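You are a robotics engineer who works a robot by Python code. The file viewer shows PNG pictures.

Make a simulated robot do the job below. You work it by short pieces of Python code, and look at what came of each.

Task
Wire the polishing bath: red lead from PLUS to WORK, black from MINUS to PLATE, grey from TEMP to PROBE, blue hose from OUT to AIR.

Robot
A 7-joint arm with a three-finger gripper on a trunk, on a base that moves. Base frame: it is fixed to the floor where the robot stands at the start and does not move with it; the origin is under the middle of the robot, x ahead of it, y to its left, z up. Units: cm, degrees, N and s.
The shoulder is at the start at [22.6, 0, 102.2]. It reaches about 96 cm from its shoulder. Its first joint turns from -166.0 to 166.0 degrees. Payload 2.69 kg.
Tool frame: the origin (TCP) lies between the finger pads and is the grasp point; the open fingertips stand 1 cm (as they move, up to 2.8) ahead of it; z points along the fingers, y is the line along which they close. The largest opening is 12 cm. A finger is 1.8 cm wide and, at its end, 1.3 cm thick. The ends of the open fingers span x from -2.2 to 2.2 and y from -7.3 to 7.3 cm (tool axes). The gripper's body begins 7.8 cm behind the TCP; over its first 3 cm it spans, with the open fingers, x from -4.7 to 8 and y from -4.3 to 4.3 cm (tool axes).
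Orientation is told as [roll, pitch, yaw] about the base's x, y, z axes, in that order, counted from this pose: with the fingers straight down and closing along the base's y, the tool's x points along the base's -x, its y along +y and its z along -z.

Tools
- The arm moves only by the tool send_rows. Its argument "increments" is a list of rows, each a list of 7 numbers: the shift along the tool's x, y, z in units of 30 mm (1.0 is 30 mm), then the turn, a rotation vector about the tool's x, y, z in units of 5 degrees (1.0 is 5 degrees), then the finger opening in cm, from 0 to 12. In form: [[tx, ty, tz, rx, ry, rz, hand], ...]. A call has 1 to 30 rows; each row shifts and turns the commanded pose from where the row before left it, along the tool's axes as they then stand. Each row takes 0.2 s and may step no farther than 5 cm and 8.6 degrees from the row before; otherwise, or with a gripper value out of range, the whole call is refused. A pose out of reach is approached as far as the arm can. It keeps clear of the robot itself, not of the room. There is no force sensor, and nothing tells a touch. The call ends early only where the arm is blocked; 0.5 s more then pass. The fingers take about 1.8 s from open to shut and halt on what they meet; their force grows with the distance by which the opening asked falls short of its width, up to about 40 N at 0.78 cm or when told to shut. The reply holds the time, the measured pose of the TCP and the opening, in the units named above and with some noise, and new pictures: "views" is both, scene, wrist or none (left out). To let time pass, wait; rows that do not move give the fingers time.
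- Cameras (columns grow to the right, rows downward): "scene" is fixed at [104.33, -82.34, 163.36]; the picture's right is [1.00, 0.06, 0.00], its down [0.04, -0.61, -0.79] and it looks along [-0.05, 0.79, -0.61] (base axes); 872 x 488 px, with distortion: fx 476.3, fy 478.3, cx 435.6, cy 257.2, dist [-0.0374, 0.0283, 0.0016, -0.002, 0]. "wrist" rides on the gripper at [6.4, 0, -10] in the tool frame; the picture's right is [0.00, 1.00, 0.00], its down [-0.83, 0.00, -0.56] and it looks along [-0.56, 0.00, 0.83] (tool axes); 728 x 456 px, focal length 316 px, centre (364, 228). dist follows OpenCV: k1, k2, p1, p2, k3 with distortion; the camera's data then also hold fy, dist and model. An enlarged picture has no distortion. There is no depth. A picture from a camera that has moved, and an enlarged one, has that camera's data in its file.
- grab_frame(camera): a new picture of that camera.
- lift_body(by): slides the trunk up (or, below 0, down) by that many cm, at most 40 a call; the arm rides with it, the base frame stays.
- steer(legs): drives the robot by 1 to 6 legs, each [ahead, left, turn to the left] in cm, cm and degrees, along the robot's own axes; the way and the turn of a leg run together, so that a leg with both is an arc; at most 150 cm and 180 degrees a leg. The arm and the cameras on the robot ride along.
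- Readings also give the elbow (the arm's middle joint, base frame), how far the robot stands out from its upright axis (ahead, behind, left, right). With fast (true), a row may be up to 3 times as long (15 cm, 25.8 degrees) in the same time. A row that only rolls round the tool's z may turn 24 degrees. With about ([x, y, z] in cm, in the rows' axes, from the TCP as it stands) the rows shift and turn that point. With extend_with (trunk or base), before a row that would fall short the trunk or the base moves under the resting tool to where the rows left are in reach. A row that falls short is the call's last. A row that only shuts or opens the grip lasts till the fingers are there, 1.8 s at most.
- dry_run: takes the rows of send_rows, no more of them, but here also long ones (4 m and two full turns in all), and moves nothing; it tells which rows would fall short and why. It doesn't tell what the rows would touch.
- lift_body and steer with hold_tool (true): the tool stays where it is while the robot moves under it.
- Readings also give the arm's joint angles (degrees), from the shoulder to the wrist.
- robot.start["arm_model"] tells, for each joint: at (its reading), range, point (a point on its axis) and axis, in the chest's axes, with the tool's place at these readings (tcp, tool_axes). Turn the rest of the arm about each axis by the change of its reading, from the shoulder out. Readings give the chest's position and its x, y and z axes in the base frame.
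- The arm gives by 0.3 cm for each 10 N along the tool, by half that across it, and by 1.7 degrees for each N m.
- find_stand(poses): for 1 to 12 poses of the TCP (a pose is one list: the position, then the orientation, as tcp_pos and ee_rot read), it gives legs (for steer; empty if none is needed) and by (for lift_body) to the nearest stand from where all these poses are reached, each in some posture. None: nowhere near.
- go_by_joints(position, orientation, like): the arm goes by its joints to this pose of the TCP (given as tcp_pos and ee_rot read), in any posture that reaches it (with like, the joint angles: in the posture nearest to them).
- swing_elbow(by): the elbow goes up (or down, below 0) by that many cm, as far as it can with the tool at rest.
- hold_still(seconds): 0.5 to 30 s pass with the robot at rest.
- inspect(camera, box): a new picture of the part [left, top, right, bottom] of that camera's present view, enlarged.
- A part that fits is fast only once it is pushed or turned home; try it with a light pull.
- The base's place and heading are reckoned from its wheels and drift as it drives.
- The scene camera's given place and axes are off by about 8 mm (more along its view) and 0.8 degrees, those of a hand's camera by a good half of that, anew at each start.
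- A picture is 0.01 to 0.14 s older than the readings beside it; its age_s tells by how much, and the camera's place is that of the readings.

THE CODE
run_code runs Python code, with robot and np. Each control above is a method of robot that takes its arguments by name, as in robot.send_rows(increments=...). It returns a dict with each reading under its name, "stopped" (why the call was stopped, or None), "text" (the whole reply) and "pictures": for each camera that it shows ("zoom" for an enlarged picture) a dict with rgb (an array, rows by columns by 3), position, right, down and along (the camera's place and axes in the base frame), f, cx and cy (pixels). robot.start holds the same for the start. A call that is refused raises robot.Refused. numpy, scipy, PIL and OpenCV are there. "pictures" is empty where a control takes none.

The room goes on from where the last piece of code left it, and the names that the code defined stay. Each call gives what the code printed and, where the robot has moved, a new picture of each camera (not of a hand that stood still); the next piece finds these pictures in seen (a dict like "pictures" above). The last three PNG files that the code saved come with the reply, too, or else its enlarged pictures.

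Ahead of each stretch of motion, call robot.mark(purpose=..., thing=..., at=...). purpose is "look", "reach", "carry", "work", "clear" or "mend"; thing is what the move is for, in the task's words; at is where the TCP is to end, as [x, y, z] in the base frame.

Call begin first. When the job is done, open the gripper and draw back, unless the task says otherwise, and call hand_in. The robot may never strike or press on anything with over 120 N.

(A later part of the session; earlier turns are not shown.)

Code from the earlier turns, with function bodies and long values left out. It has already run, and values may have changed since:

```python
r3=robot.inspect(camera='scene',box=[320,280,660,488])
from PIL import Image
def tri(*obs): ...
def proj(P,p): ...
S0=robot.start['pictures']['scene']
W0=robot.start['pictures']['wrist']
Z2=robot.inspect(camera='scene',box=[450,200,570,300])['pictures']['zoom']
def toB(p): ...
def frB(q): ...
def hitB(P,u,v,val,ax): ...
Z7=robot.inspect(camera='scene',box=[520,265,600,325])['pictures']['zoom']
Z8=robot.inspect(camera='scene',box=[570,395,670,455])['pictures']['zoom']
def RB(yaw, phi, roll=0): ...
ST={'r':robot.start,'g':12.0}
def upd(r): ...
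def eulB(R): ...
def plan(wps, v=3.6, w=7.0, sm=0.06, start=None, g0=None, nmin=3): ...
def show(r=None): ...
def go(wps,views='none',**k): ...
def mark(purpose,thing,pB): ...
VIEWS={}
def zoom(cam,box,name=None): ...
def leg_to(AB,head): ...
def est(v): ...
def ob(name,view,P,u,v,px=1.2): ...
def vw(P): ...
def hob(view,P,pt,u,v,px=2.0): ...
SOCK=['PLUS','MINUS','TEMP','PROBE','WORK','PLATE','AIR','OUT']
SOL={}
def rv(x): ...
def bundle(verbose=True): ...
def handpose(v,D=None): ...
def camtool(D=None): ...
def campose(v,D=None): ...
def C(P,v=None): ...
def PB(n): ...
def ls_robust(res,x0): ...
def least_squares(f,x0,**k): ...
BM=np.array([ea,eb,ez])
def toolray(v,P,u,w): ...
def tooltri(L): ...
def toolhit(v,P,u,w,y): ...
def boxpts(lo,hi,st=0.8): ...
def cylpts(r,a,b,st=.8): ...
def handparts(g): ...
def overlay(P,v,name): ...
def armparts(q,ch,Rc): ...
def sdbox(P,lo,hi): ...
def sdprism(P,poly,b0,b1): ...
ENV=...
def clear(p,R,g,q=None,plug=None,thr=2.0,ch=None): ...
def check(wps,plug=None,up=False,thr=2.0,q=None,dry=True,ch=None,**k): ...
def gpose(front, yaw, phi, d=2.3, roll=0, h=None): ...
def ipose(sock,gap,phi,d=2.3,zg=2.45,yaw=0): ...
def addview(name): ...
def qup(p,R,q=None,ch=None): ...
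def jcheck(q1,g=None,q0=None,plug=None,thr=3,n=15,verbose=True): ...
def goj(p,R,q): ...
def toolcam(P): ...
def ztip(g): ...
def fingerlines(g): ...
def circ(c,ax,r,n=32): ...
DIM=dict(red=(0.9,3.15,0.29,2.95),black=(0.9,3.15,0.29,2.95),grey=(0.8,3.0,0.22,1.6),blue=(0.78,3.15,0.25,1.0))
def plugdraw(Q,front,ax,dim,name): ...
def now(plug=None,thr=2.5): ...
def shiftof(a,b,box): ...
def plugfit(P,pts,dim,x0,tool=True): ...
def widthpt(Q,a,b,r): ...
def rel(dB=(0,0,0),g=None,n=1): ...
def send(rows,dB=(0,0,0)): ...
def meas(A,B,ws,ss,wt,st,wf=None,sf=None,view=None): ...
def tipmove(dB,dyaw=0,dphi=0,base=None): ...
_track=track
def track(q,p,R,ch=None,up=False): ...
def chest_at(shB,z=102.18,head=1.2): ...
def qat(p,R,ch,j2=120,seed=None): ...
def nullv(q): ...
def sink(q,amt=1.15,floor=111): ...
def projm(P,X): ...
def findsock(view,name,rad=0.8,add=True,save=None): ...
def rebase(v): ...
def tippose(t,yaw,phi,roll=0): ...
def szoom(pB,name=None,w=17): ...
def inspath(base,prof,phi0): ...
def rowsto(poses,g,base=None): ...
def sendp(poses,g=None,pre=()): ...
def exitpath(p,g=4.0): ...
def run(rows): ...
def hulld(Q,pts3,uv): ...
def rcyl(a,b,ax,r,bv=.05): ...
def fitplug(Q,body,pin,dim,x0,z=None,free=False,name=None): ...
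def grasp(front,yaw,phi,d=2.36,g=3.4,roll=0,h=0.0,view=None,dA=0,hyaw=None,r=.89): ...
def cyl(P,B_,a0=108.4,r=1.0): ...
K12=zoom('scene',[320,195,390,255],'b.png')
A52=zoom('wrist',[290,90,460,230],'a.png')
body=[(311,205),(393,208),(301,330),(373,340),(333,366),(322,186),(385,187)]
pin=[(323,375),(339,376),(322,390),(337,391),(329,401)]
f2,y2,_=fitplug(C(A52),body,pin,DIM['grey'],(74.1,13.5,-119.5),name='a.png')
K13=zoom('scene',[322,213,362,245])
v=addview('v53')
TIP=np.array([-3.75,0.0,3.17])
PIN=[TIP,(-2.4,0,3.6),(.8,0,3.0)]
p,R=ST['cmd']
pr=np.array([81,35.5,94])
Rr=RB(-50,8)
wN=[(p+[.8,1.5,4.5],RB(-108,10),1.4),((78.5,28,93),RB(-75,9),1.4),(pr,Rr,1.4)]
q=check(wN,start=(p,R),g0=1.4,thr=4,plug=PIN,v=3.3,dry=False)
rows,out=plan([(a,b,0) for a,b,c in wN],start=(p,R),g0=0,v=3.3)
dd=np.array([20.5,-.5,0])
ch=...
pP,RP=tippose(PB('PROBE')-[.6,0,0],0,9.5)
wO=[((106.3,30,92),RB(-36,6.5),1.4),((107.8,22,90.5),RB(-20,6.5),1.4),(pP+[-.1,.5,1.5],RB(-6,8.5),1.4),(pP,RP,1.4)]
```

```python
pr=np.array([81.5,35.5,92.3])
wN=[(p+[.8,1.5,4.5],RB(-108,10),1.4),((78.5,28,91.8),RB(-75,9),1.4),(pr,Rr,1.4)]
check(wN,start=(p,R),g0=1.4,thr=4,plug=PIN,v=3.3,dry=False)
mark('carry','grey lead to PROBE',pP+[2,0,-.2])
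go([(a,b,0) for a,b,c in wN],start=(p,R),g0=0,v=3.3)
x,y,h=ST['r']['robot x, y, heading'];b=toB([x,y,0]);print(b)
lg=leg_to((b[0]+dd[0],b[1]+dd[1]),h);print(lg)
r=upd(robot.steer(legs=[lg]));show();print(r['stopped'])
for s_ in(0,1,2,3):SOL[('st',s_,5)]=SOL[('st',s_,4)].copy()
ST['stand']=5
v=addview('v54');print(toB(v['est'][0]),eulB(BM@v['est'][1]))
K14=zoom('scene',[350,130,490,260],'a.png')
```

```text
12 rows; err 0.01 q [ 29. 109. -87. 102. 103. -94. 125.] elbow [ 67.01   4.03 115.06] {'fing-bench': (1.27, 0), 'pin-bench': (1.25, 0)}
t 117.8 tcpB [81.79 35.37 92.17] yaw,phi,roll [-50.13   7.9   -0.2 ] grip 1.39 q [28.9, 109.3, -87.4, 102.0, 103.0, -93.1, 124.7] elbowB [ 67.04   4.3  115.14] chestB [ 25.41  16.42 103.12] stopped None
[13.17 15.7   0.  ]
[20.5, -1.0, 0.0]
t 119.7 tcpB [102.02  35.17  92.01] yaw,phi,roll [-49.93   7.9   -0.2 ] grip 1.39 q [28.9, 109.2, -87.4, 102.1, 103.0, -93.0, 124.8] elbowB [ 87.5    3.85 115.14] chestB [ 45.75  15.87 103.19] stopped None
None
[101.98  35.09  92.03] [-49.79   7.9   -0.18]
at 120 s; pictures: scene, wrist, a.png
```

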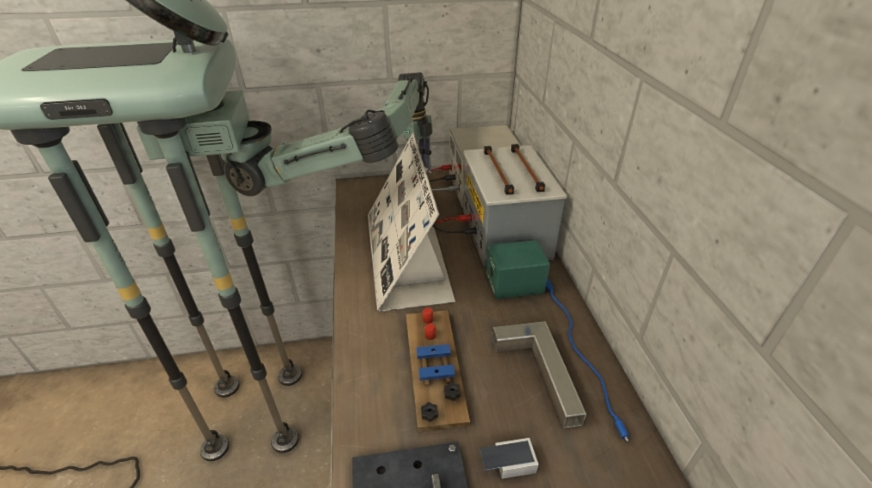

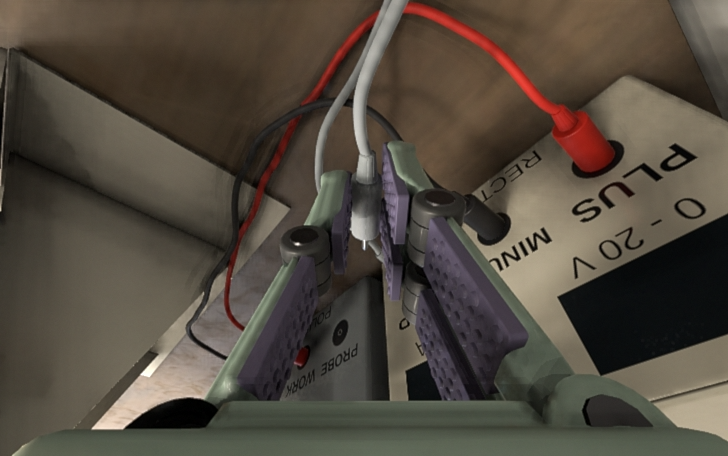

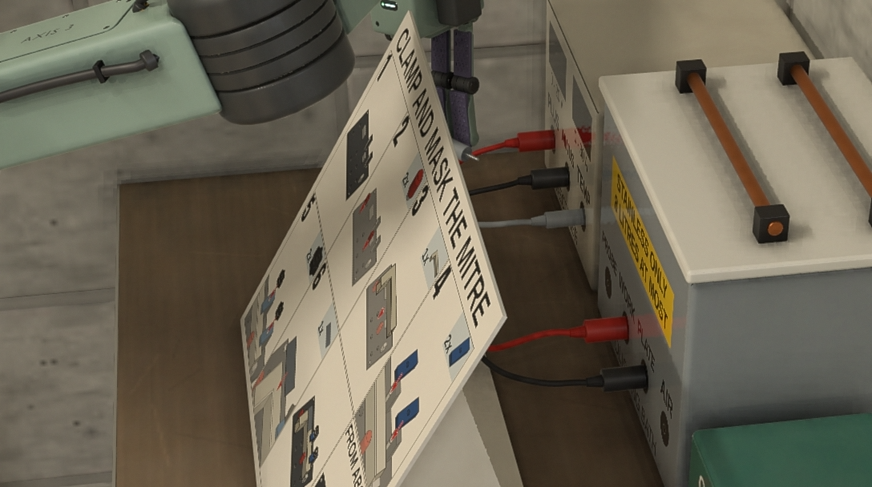

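```python
findsock('v54','PROBE');bundle();rebase('v54')
for n in SOCK:print(n,PB(n))
pP,RP=tippose(PB('PROBE')-[.6,0,0],0,9.5);pS=pP+[-.25,.5,1.8];RS=RB(-5,8)
wO=[((106.3,30,91.5),RB(-36,6.5),1.4),((107.7,22.5,90.3),RB(-20,6.5),1.4),(pS,RS,1.4)]
q2=check(wO,start=ST['cmd'],g0=1.4,thr=2.5,plug=PIN,v=3.2,sm=.04)
q3=check([(pP,RP,1.4)],start=(pS,RS),q=qup(pS,RS,q2),g0=1.4,thr=2.5,plug=PIN,nmin=2,v=5)
```

```text
PROBE score 68.2 off [-0.02 -0.01  0.26] px [363.2 229.6]
S [-0.8  -0.04  0.56  0.88  0.21  1.65] W [-0.05  0.11  0.16 -0.19 -0.01 -0.14] [(('st', 0, 5), array([-0.1 ,  0.41,  0.11])), (('st', 1, 5), array([-0.06,  0.12, -0.01])), (('st', 2, 5), array([-0.12,  0.29, -0.11])), (('st', 3, 5), array([-0.15,  0.18, -0.16])), (('st', 4, 5), array([-0.02, -0.02, -0.01]))] rms 0.31 out []
PLUS [113.11  42.61  84.94]
MINUS [113.1   35.62  84.94]
TEMP [113.12  28.61  84.94]
PROBE [113.13  18.03  84.94]
WORK [113.16  11.42  84.94]
PLATE [113.16   4.82  84.94]
AIR [113.16  -1.79  84.93]
OUT [113.17 -13.37  84.94]
9 rows; err 0.0 q [ 51. 101. -85. 104.  95. -88.  60.] elbow [ 81.21  -8.52 110.34] {'pin-pTEMP': (2.49, 2), 'palm-board': (2.4, 3), 'fing-pTEMP': (2.34, 4), 'box-lid': (1.21, 5), 'pin-bath': (1.01, 8), 'box-bath': (1.57, 6), 'cam-board': (1.28, 5), 'fing-bath': (2.41, 6), 'flange-board': (2.44, 8), 'fore-board': (2.25, 8)}
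3 rows; err 0.01 q [  51.  119. -102.  105.  108.  -67.   51.] elbow [ 78.98  -5.95 119.92] {'box-bath': (1.68, 0), 'box-lid': (1.46, 0), 'cam-board': (2.04, 0), 'cam-leg': (1.13, 2), 'fing-bath': (2.27, 2), 'flange-board': (1.91, 2), 'pin-bath': (0.67, 2), 'fore-board': (2.47, 2), 'wrist-board': (2.28, 2)}
at 120 s; pictures: 427_zoom.png
```

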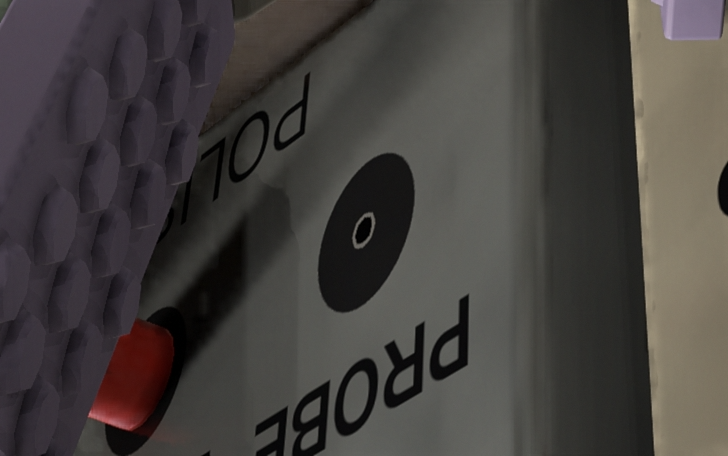

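```python
go([(a,b,0) for a,b,c in wO],start=ST['cmd'],g0=0,v=3.2,sm=.04);now(PIN)
r=upd(robot.swing_elbow(by=7));show()
go([(pP,RP,0)],start=ST['cmd'],g0=0,nmin=3,v=5);now(PIN)
v=addview('v55');print(toB(v['est'][0]),ST['cmd'][0],eulB(BM@v['est'][1]))
A55=zoom('wrist',[328,205,404,281],'a.png');B55=szoom(PB('PROBE')-[3,0,0],'b.png');print(proj(C(B55),SOL[('p','PROBE')]))
```

```text
t 121.8 tcpB [108.27  18.45  89.41] yaw,phi,roll [-5.19  7.9   0.1 ] grip 1.39 q [51.2, 100.9, -84.7, 103.1, 95.1, -88.4, 59.3] elbowB [ 81.5   -8.66 110.68] chestB [ 45.86  15.88 103.33] stopped None
{'box-bath': 1.42, 'box-lid': 1.12, 'cam-board': 1.88, 'fing-bath': 2.2, 'pin-bath': 0.79, 'fore-board': 2.46}
t 122.7 tcpB [108.26  18.48  89.41] yaw,phi,roll [-5.19  7.9   0.1 ] grip 1.39 q [51.3, 112.3, -93.8, 103.1, 104.3, -77.3, 57.5] elbowB [ 79.91  -7.22 116.65] chestB [ 45.85  15.88 103.31] stopped None
t 123.6 tcpB [108.4   17.96  87.46] yaw,phi,roll [0.  9.7 0. ] grip 1.39 q [52.8, 107.4, -92.4, 105.4, 98.3, -77.4, 54.1] elbowB [ 80.09  -8.47 113.8 ] chestB [ 45.81  15.78 103.26] stopped None
{'box-bath': 1.71, 'box-lid': 1.72, 'cam-leg': 1.12, 'fing-bath': 2.16, 'flange-board': 1.94, 'pin-bath': 0.57, 'fore-board': 1.22, 'wrist-board': 2.26}
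[108.41  17.95  87.48] [108.31  18.03  87.45] [0.19 9.71 0.01]
[583.24 223.81]
at 124 s; pictures: scene, wrist, a.png, b.png
```

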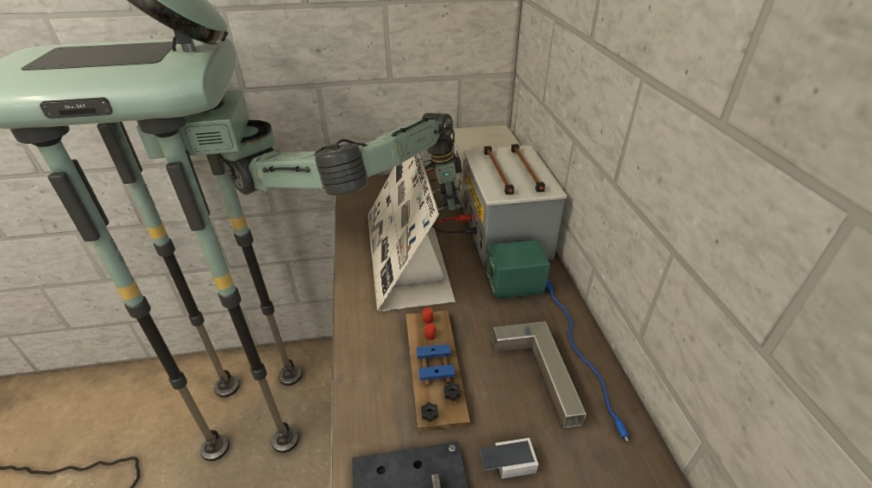

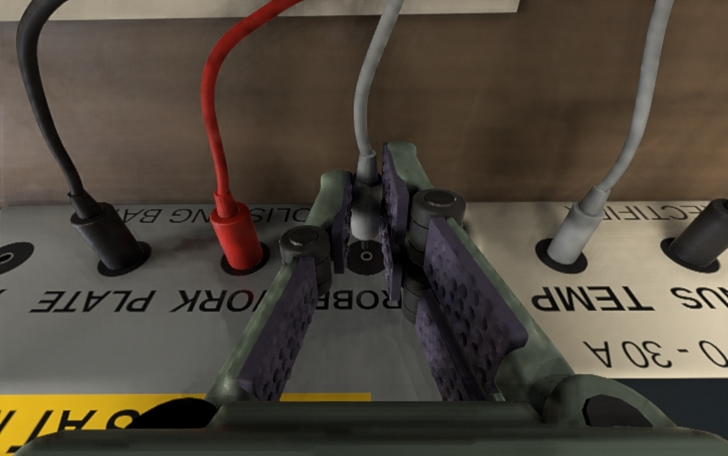

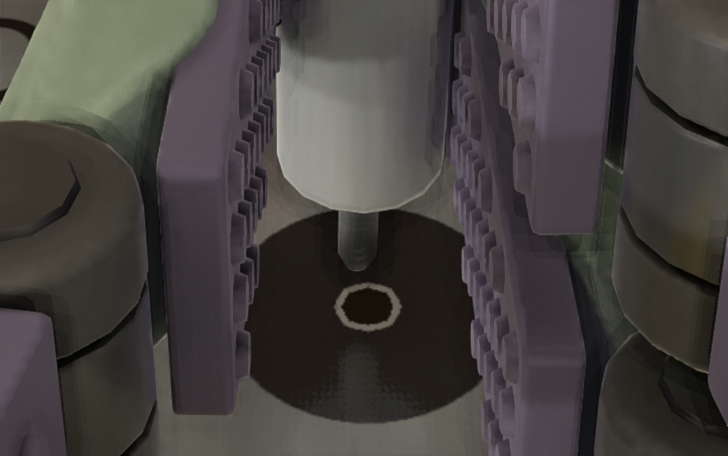

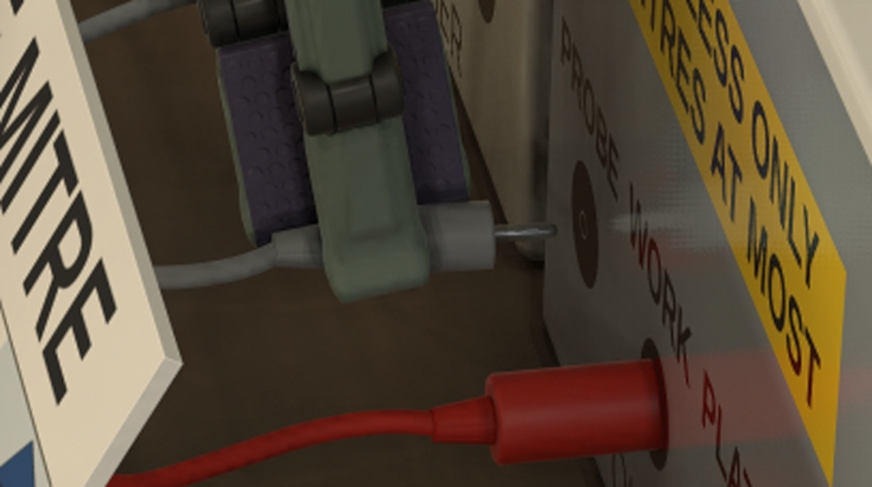

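```python
ob('PROBE','v55',A55,368,307,1);bundle(False)
d=meas(A55,B55,(368,307),(583,224),(357,265),(556,231))
p,R=handpose('v55');t,_=tri((C(A55),357,265),(C(B55),556,231));TIP=R.T@(t-p);PIN=[TIP];print(TIP)
f_,e=tri((C(VIEWS['v55']['wrist']),367,155),(C(B55),274,250));print('relief',toB(f_),e,R.T@(f_-p))
rebase('v55')
b1=tipmove((d[0]-.15,d[1]*.7,d[2]),0.5,.6)
sendp([tipmove(((d[0]-.15)*.5,d[1]*.6,d[2]*.8),.3,.3),b1]);now(PIN)
v=addview('v56');print(toB(v['est'][0]),ST['cmd'][0],eulB(BM@v['est'][1]))
A56=zoom('wrist',[328,205,404,281],'a.png');B56=szoom(PB('PROBE')-[3,0,0],'b.png');print(proj(C(B56),SOL[('p','PROBE')]))
```

```text
socket [113.18  18.    84.93] [0.0, 0.0] tip [112.62  17.89  84.91] [0.02, 0.02] socket-tip [0.57 0.11 0.02]
tip in tool [-3.74 -0.07  3.22]
[-3.74 -0.07  3.22]
relief [106.86  17.95  85.03] [0.04, 0.04] [1.91 0.01 2.13]
t 124.5 tcpB [108.91  18.11  87.38] yaw,phi,roll [ 0.58 10.1  -0.1 ] grip 1.39 q [52.4, 107.1, -92.6, 104.8, 97.7, -77.2, 53.5] elbowB [ 80.27  -8.25 113.82] chestB [ 45.81  15.78 103.26] stopped None
{'box-bath': 1.26, 'box-lid': 1.29, 'cam-leg': 1.47, 'fing-bath': 1.65, 'flange-board': 2.26, 'pin-bath': 0.05, 'fore-board': 1.07, 'wrist-board': 2.39}
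[108.86  18.1   87.34] [108.78  17.99  87.43] [ 0.67 10.12 -0.09]
[583.21 223.77]
at 124 s; pictures: scene, wrist, a.png, b.png
```

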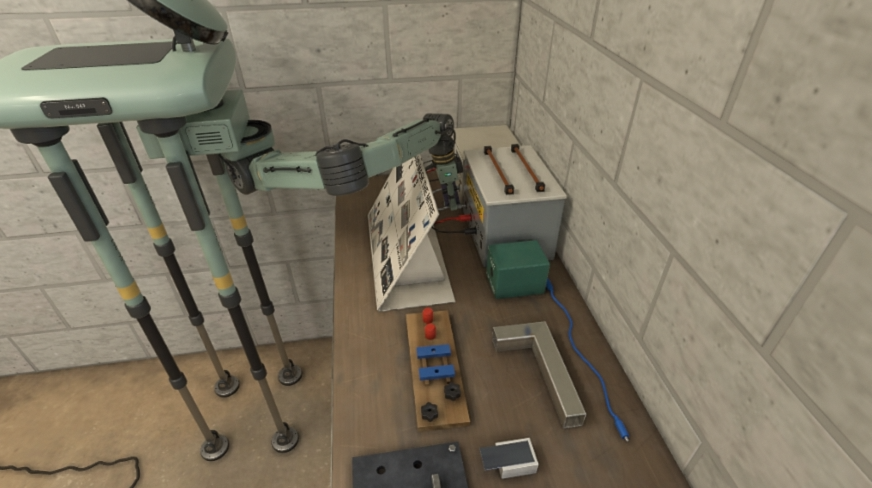

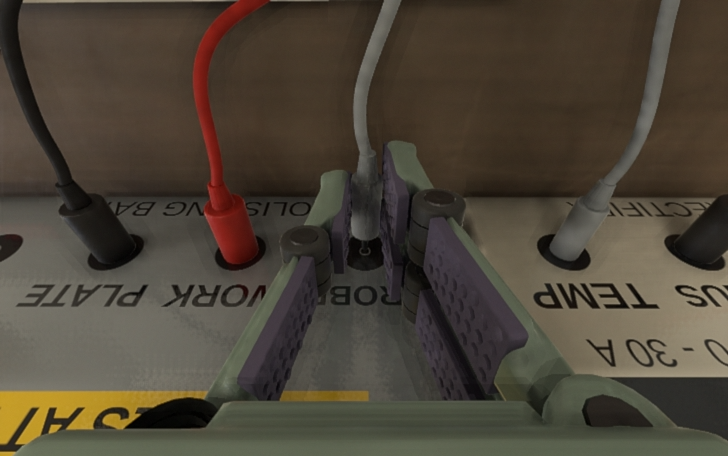

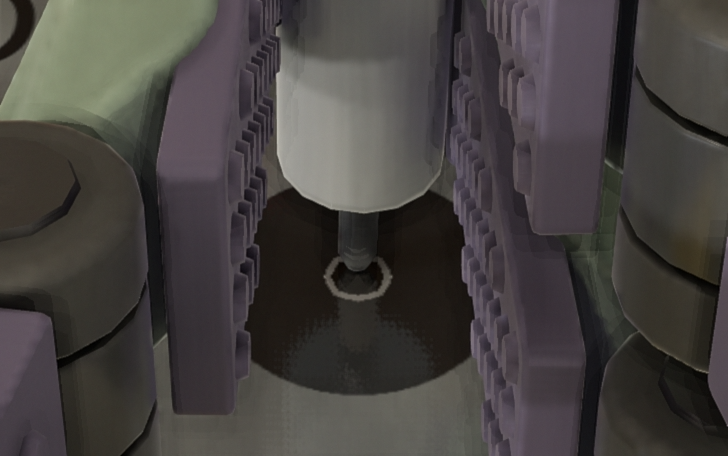

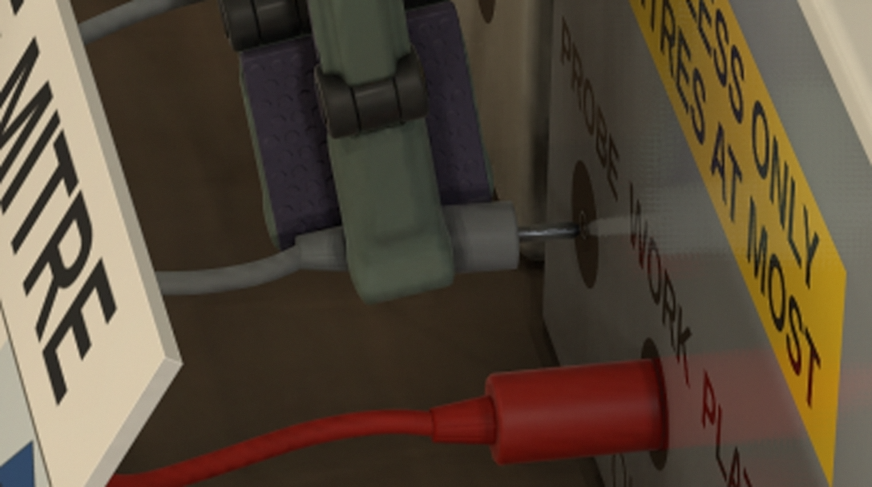

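```python
d=meas(A56,B56,(358,278),(583,224),(357,265),(580,231))
b2=tipmove((0.0,d[1],d[2]*.85));b3=tipmove((d[0]+.32,0,0),0,0.6,base=b2)
sendp([b2,b3]);now()
v=addview('v57');print(toB(v['est'][0]),ST['cmd'][0],eulB(BM@v['est'][1]))
A57=zoom('wrist',[328,205,404,281],'a.png');B57=szoom(PB('PROBE')-[3,0,0],'b.png')
```

```text
socket [113.21  18.08  84.89] [0.02, 0.02] tip [113.16  18.07  84.76] [0.02, 0.02] socket-tip [0.05 0.01 0.13]
tip in tool [-3.78 -0.08  3.3 ]
t 125.2 tcpB [109.11  18.13  87.42] yaw,phi,roll [ 0.58 10.6  -0.1 ] grip 1.39 q [52.3, 107.1, -92.6, 104.7, 97.3, -77.0, 53.6] elbowB [ 80.36  -8.19 113.76] chestB [ 45.81  15.78 103.26] stopped None
{'box-bath': 1.14, 'box-lid': 1.17, 'cam-leg': 1.57, 'fing-bath': 1.42, 'flange-board': 2.3, 'fore-board': 1.08, 'wrist-board': 2.44}
[109.13  18.12  87.39] [109.12  18.    87.5 ] [ 0.64 10.6  -0.13]
at 125 s; pictures: scene, wrist, a.png, b.png
```

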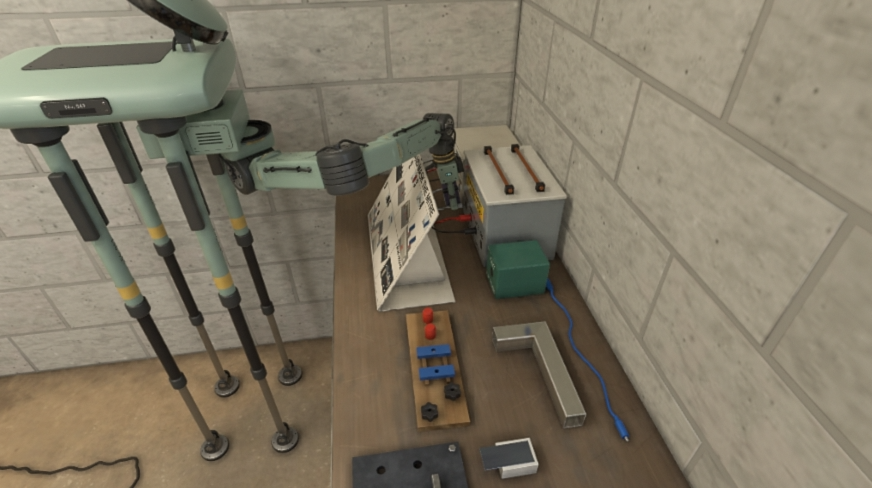

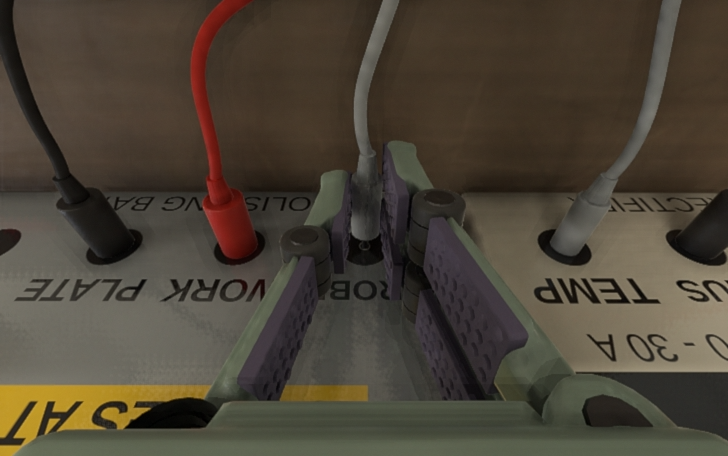

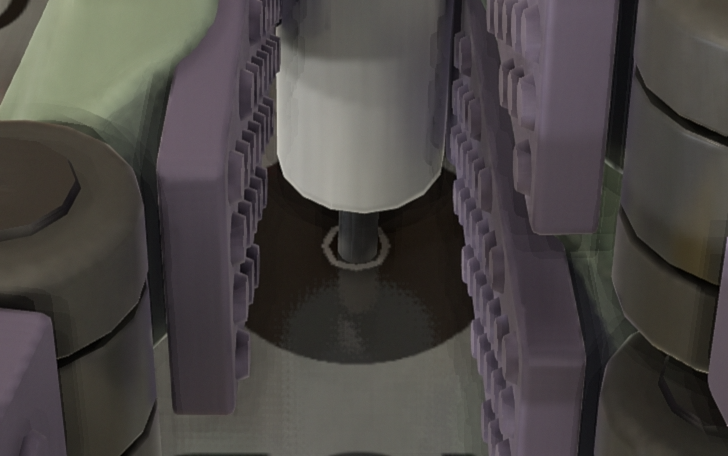

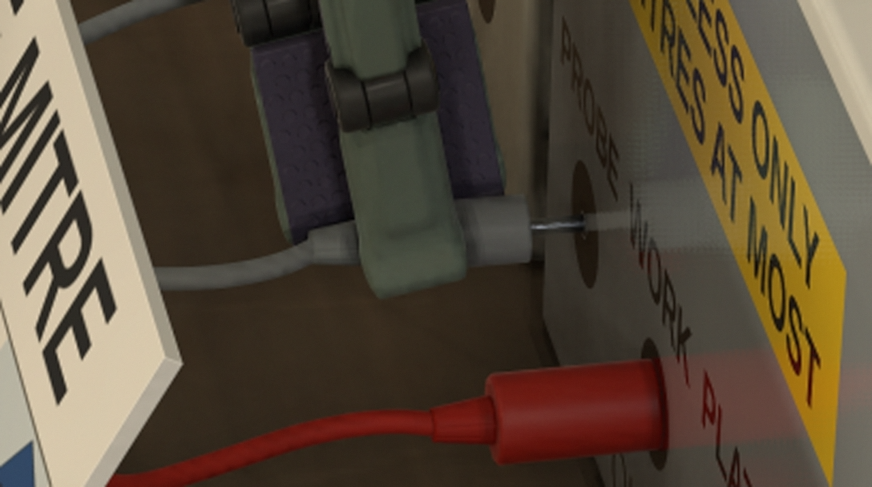

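```python
mark('work','grey lead into PROBE',ST['cmd'][0]+[1.2,0,-.1])
b=ST['cmd'];ph0=eulB(b[1])[1];print(ph0)
poses=[tipmove((s,0,dz),0,ph-ph0,base=b) for s,dz,ph in[(.55,.01,11.8),(1.1,.02,12.6),(1.45,.03,13.0),(1.68,.03,13.2)]]
sendp(poses);now()
v=addview('v58');print(toB(v['est'][0]),ST['cmd'][0],eulB(BM@v['est'][1]))
A58=zoom('wrist',[300,150,430,291],'a.png');B58=szoom(PB('PROBE')-[3,0,0],'b.png')
```

```text
10.909205655430444
t 126.3 tcpB [110.16  18.1   87.33] yaw,phi,roll [ 0.34 12.3  -0.29] grip 1.39 q [51.7, 106.6, -93.0, 103.7, 95.4, -76.1, 53.8] elbowB [ 80.51  -8.07 113.31] chestB [ 45.58  15.7  103.42] stopped None
{'palm-bath': 2.22, 'box-bath': 0.38, 'box-lid': 0.5, 'cam-leg': 2.14, 'fing-bath': 0.3, 'fore-board': 0.95}
[110.16  18.1   87.35] [110.71  18.    87.36] [ 0.41 12.38 -0.29]
at 126 s; pictures: scene, wrist, a.png, b.png
```

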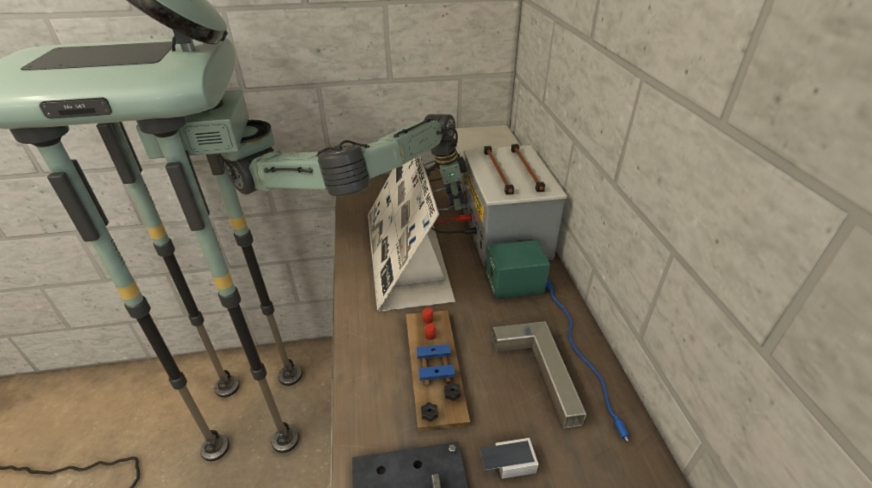

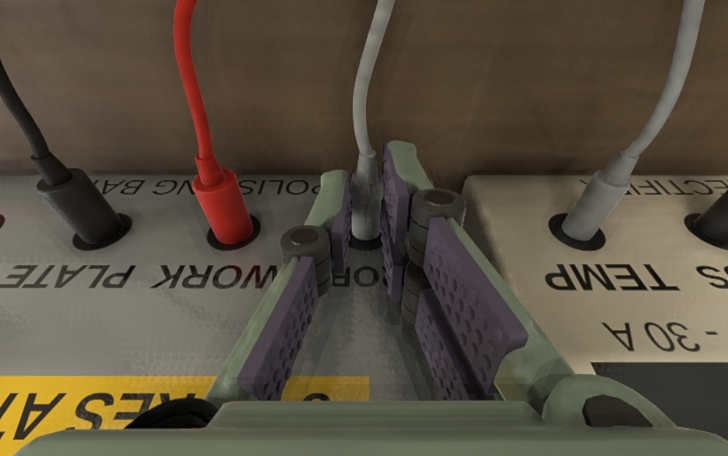

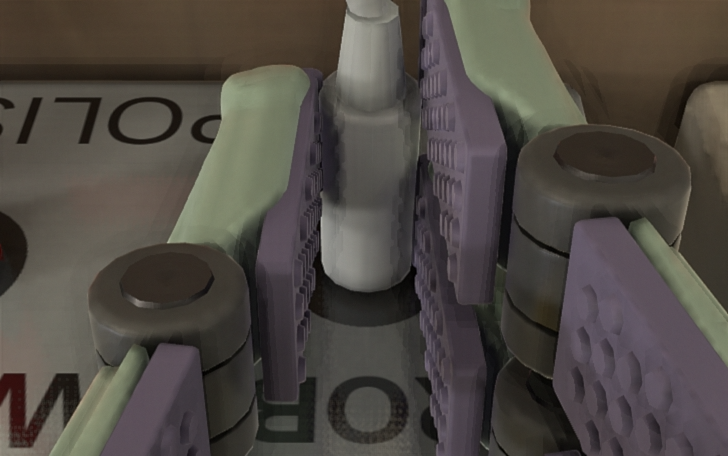

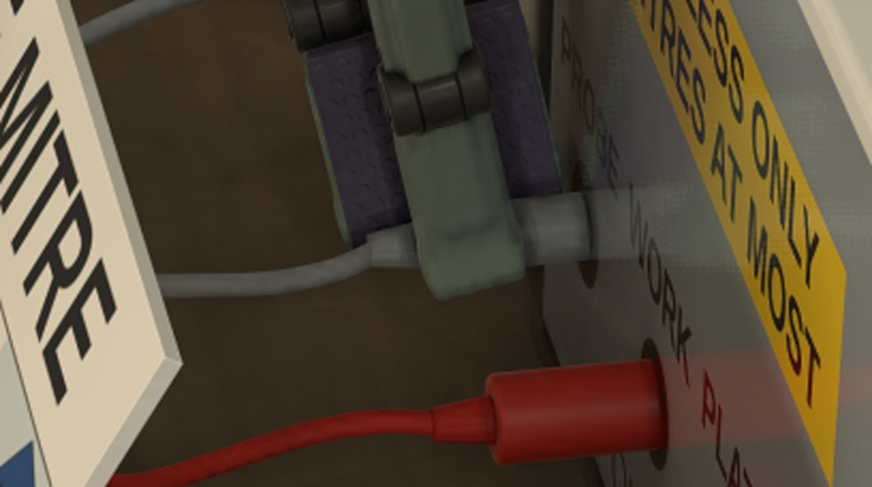

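```python
sendp([tipmove((-.33,0,0),0,-.3),tipmove((-.66,0,0),0,-.6)])
v=addview('v59');print(toB(v['est'][0]),ST['cmd'][0],eulB(BM@v['est'][1]))
B59=szoom(PB('PROBE')-[3,0,0],'a.png');print('plug',shiftof(B58,B59,(335,215,425,285)))
U1=zoom('scene',[470,225,680,470],'b.png')
for n,(u,v_) in dict(tip=(499,370),front=(481,339),rear=(420,222),relief=(395,172)).items(): print(n,hitB(C(Z8),u,v_,80.75,2))
for n,(u,v_) in dict(rear=(356,183),relief=(370,210),far=(334,125)).items(): print('blue2',n,hitB(C(Z7),u,v_,80.75,2))
print('pumpBR',hitB(C(Z7),310,231,80,2),'wall',hitB(C(Z7),660,315,80,2),hitB(C(Z8),760,280,80,2),hitB(C(S0),690,487,80,2))
Z3s=r3['pictures']['zoom']
for n,(u,v_,z) in dict(t1=(440,111,83),t2=(563,97,83),t3=(657,312,83),t4=(610,318,83),t5=(538,129,83),t6=(448,137,83),t4b=(608,344,80),t6b=(447,166,80),box1=(528,369,83),box2=(546,427,83),boardTR=(335,71,81.5),boardBR=(386,331,81.5)).items():print(n,hitB(C(Z3s),u,v_,z,2))
cab=[hitB(C(Z3s),u,v_,80.25,2) for u,v_ in((578,25),(586,48),(612,75),(623,100),(621,130),(634,165),(668,198),(696,232),(708,275),(716,303),(729,322))];print(np.array(cab),sum(np.linalg.norm(cab[i+1]-cab[i]) for i in range(10)))
print('pump top',hitB(C(Z2),378,338,113.3,0),hitB(C(Z2),331,220,113.3,0))
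```

```text
t 126.9 tcpB [110.16  18.05  87.34] yaw,phi,roll [ 0.64 12.6   0.2 ] grip 1.39 q [52.2, 106.4, -92.5, 104.1, 95.4, -75.8, 53.4] elbowB [ 80.35  -8.41 113.12] chestB [ 45.83  15.76 103.35] stopped None
[110.22  18.07  87.33] [110.07  18.    87.4 ] [ 0.75 12.61  0.21]
plug [ 0.11 -0.03]
tip [128.01 -59.74  80.75]
front [127.96 -58.95  80.75]
rear [127.94 -55.87  80.75]
relief [127.96 -54.51  80.75]
blue2 rear [127.99 -17.06  80.75]
blue2 relief [128.   -18.33  80.75]
blue2 far [128.24 -14.33  80.75]
pumpBR [126.22 -18.18  80.  ] wall [135.42 -23.47  80.  ] [135.57 -58.18  80.  ] [135.08 -69.26  80.  ]
t1 [109.51 -30.13  83.  ]
t2 [121.82 -30.26  83.  ]
t3 [121.38 -54.38  83.  ]
t4 [117.44 -54.3   83.  ]
t5 [118.1  -33.87  83.  ]
t6 [109.43 -33.48  83.  ]
t4b [117.59 -54.79  80.  ]
t6b [109.3  -34.44  80.  ]
box1 [109.55 -57.55  83.  ]
box2 [109.43 -62.26  83.  ]
boardTR [100.71 -21.65  81.5 ]
boardBR [ 99.63 -51.66  81.5 ]
[[128.24 -17.76  80.25]
 [127.84 -21.34  80.25]
 [129.09 -25.62  80.25]
 [128.89 -29.17  80.25]
 [127.19 -32.97  80.25]
 [126.76 -37.37  80.25]
 [128.35 -41.59  80.25]
 [129.28 -45.59  80.25]
 [128.38 -50.01  80.25]
 [127.85 -52.72  80.25]
 [128.12 -54.59  80.25]] 37.979633092822155
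pump top [113.3  -18.42  89.92] [113.3   -8.94  90.  ]
at 127 s; pictures: scene, wrist, a.png, b.png
```

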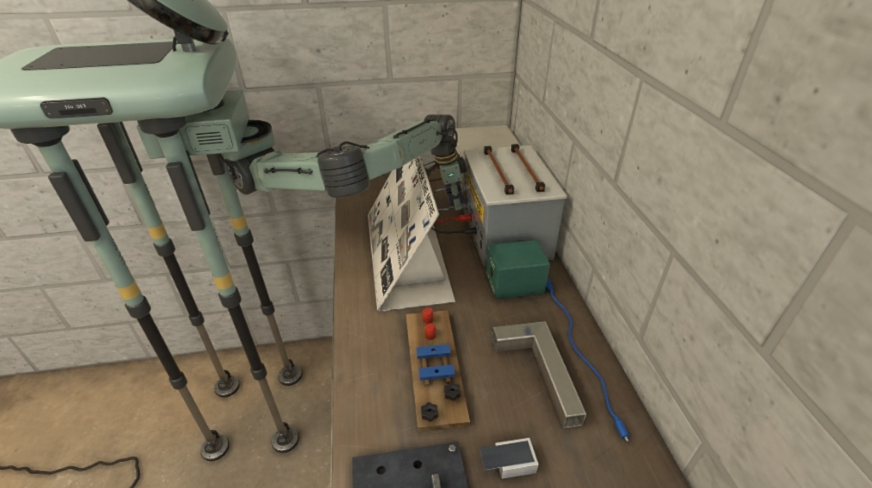

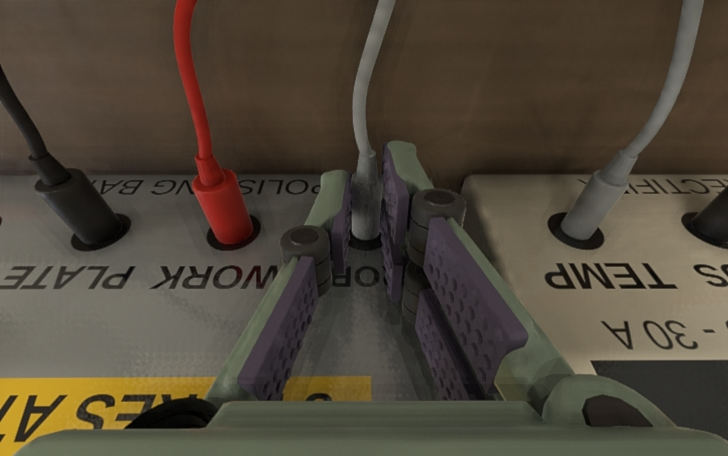

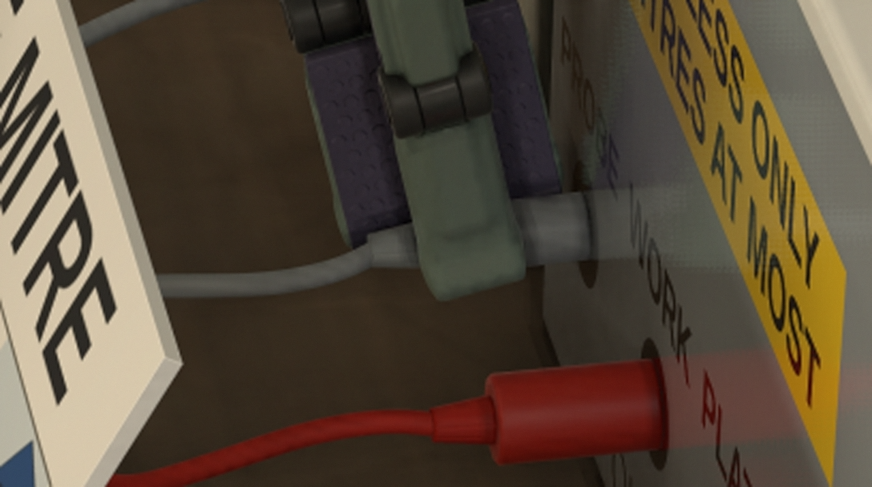

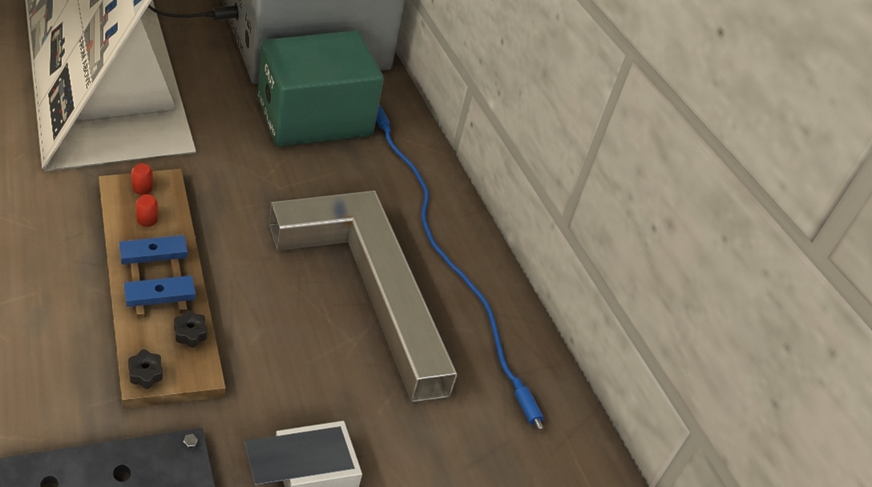

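```python
W35=VIEWS['v35']['wrist'];W52=VIEWS['v52']['wrist']
for n,(P,u,v_) in dict(floorplug=(W35,91,247),cab1=(W35,130,180),cab2=(W35,80,75),cab3=(W35,0,98),tri1=(W35,223,260),tri2=(W35,118,282),tri3=(W35,187,298),foot1=(W35,232,47),foot2=(W35,150,66),leg=(W35,359,345),c0=(W0,92,220),c1=(W0,0,155),c2=(W0,0,243),s0=(S0,135,462),s1=(S0,60,465)).items():print(n,hitB(C(P),u,v_,0.5,2))
Image.fromarray(np.vstack([W35['rgb'],VIEWS['v53']['wrist']['rgb']])).save('a.png')
ENV['tube']=lambda P:np.minimum(sdbox(P,(109.3,-34.4,80),(121.8,-30.1,84)),sdbox(P,(117.4,-54.8,80),(121.8,-30.1,84)))
ENV['pump']=lambda P:sdbox(P,(113.2,-18.6,79.8),(126.4,-8.4,90.1));ENV['wallB']=lambda P:135.2-P[:,0]
ENV['tray']=lambda P:sdbox(P,(92,-52,80),(100.8,-21.5,85));ENV['pPROBE']=lambda P:cyl(P,18.03,105,.8)
pb,Rb=gpose((127.96,-58.95,80.75),-90,6,d=2.3,h=0)
for sh in[(60,-38),(62,-38),(62,-44),(61,-32)]:
    ch=chest_at(sh,103.3);print(sh)
    for n,(p_,R_) in dict(grasp=(pb,Rb),lift=(np.array([121,-58,107]),RB(-80,8)),front=(np.array([100,-28,107]),RB(-35,8)),OUT=tippose(PB('OUT'),0,6),AIR=tippose(PB('AIR')+[1.2,0,0],0,12.5),b2=gpose((124,-25,80.75),20,10)).items():
        sd=np.array([20.,110,-100,70,110,-80,60-eulB(R_)[0]*.9]);q,e=_track(sd,p_,R_,ch);q,e=_track(q,p_,R_,ch)
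        for i in range(25):
            nv=nullv(q)
            if abs(nv[1])>.05 and abs(q[1]-110)>.5 and q[2]>-140:q=q+nv/nv[1]*np.clip(110-q[1],-1,1)
            q,e=_track(q,p_,R_,ch)
        print('  ',n,round(e,2),q.round(),{k:v for k,v in clear(p_,R_,2,q,thr=2.5,ch=ch).items() if k[:4] not in('fing',)})
```

```text
floorplug [-68.76 -61.35   0.5 ]
cab1 [-23.02 -32.97   0.5 ]
cab2 [-9.09  2.37  0.5 ]
cab3 [-38.35   2.42   0.5 ]
tri1 [-15.07 -84.09   0.5 ]
tri2 [-78.22 -87.84   0.5 ]
tri3 [ -52.86 -109.95    0.5 ]
foot1 [37.35 -1.1   0.5 ]
foot2 [12.24 -0.17  0.5 ]
leg [  25.93 -191.72    0.5 ]
c0 [  95.08 -151.27    0.5 ]
c1 [  63.97 -164.89    0.5 ]
c2 [  97.18 -197.44    0.5 ]
s0 [-8.18  1.45  0.5 ]
s1 [-34.22   4.65   0.5 ]
(60, -38)
   grasp 0.0 [  26.  110. -144.   41.  139.  -75.   90.] {}
   lift 0.0 [  43.  110.  -78.   50.   90. -112.   88.] {}
   front 0.0 [  44.  110.  -61.  109.  112. -111.  109.] {}
   OUT 0.0 [ 22. 110. -97.  96. 104. -80.  74.] {}
   AIR 0.0 [   3.  110. -103.   84.   99.  -78.   80.] {'palm-bath': 2.36, 'box-bath': 0.51, 'box-lid': 0.65, 'cam-leg': 1.81, 'fore-board': 2.31}
   b2 0.0 [  30.  110. -109.   83.  108.  -66.   30.] {}
(62, -38)
   grasp 0.0 [  34.  110. -130.   51.  125.  -76.   97.] {}
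   lift 0.0 [  48.  110.  -77.   57.   92. -112.   92.] {}
   front 0.01 [  45.  110.  -59.  112.  114. -111.  112.] {}
   OUT 0.0 [ 23. 110. -95. 100. 103. -80.  77.] {}
   AIR 0.01 [   5.  110. -101.   88.   98.  -79.   83.] {'palm-bath': 2.36, 'box-bath': 0.51, 'box-lid': 0.65, 'cam-leg': 1.81}
   b2 0.0 [  32.  110. -107.   88.  105.  -66.   33.] {}
(62, -44)
   grasp 0.0 [  33.  110. -125.   56.  121.  -76.  105.] {}
   lift 0.0 [  45.  110.  -76.   62.   94. -113.  100.] {}
   front 0.0 [  34.  110.  -62.  108.  112. -112.  118.] {}
   OUT 0.0 [ 13. 110. -98.  93. 104. -80.  79.] {}
   AIR 0.0 [  -6.  110. -105.   77.  101.  -79.   82.] {'palm-bath': 2.36, 'box-bath': 0.51, 'box-lid': 0.65, 'cam-leg': 1.81, 'fore-board': 2.48}
   b2 0.01 [  24.  110. -108.   84.  106.  -67.   37.] {}
(61, -32)
   grasp 0.0 [  30.  108. -145.   37.  140.  -76.   83.] {}
   lift 0.0 [  46.  110.  -78.   45.   88. -111.   80.] {}
   front 0.0 [  55.  110.  -59.  113.  114. -110.  103.] {}
   OUT 0.0 [ 32. 110. -94. 104. 103. -79.  72.] {}
   AIR 0.01 [ 14. 110. -98.  95.  97. -78.  81.] {'palm-bath': 2.36, 'box-bath': 0.51, 'box-lid': 0.65, 'cam-leg': 1.81, 'fore-board': 2.43}
   b2 0.01 [  38.  110. -107.   88.  107.  -66.   26.] {}
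at 127 s; pictures: a.png
```

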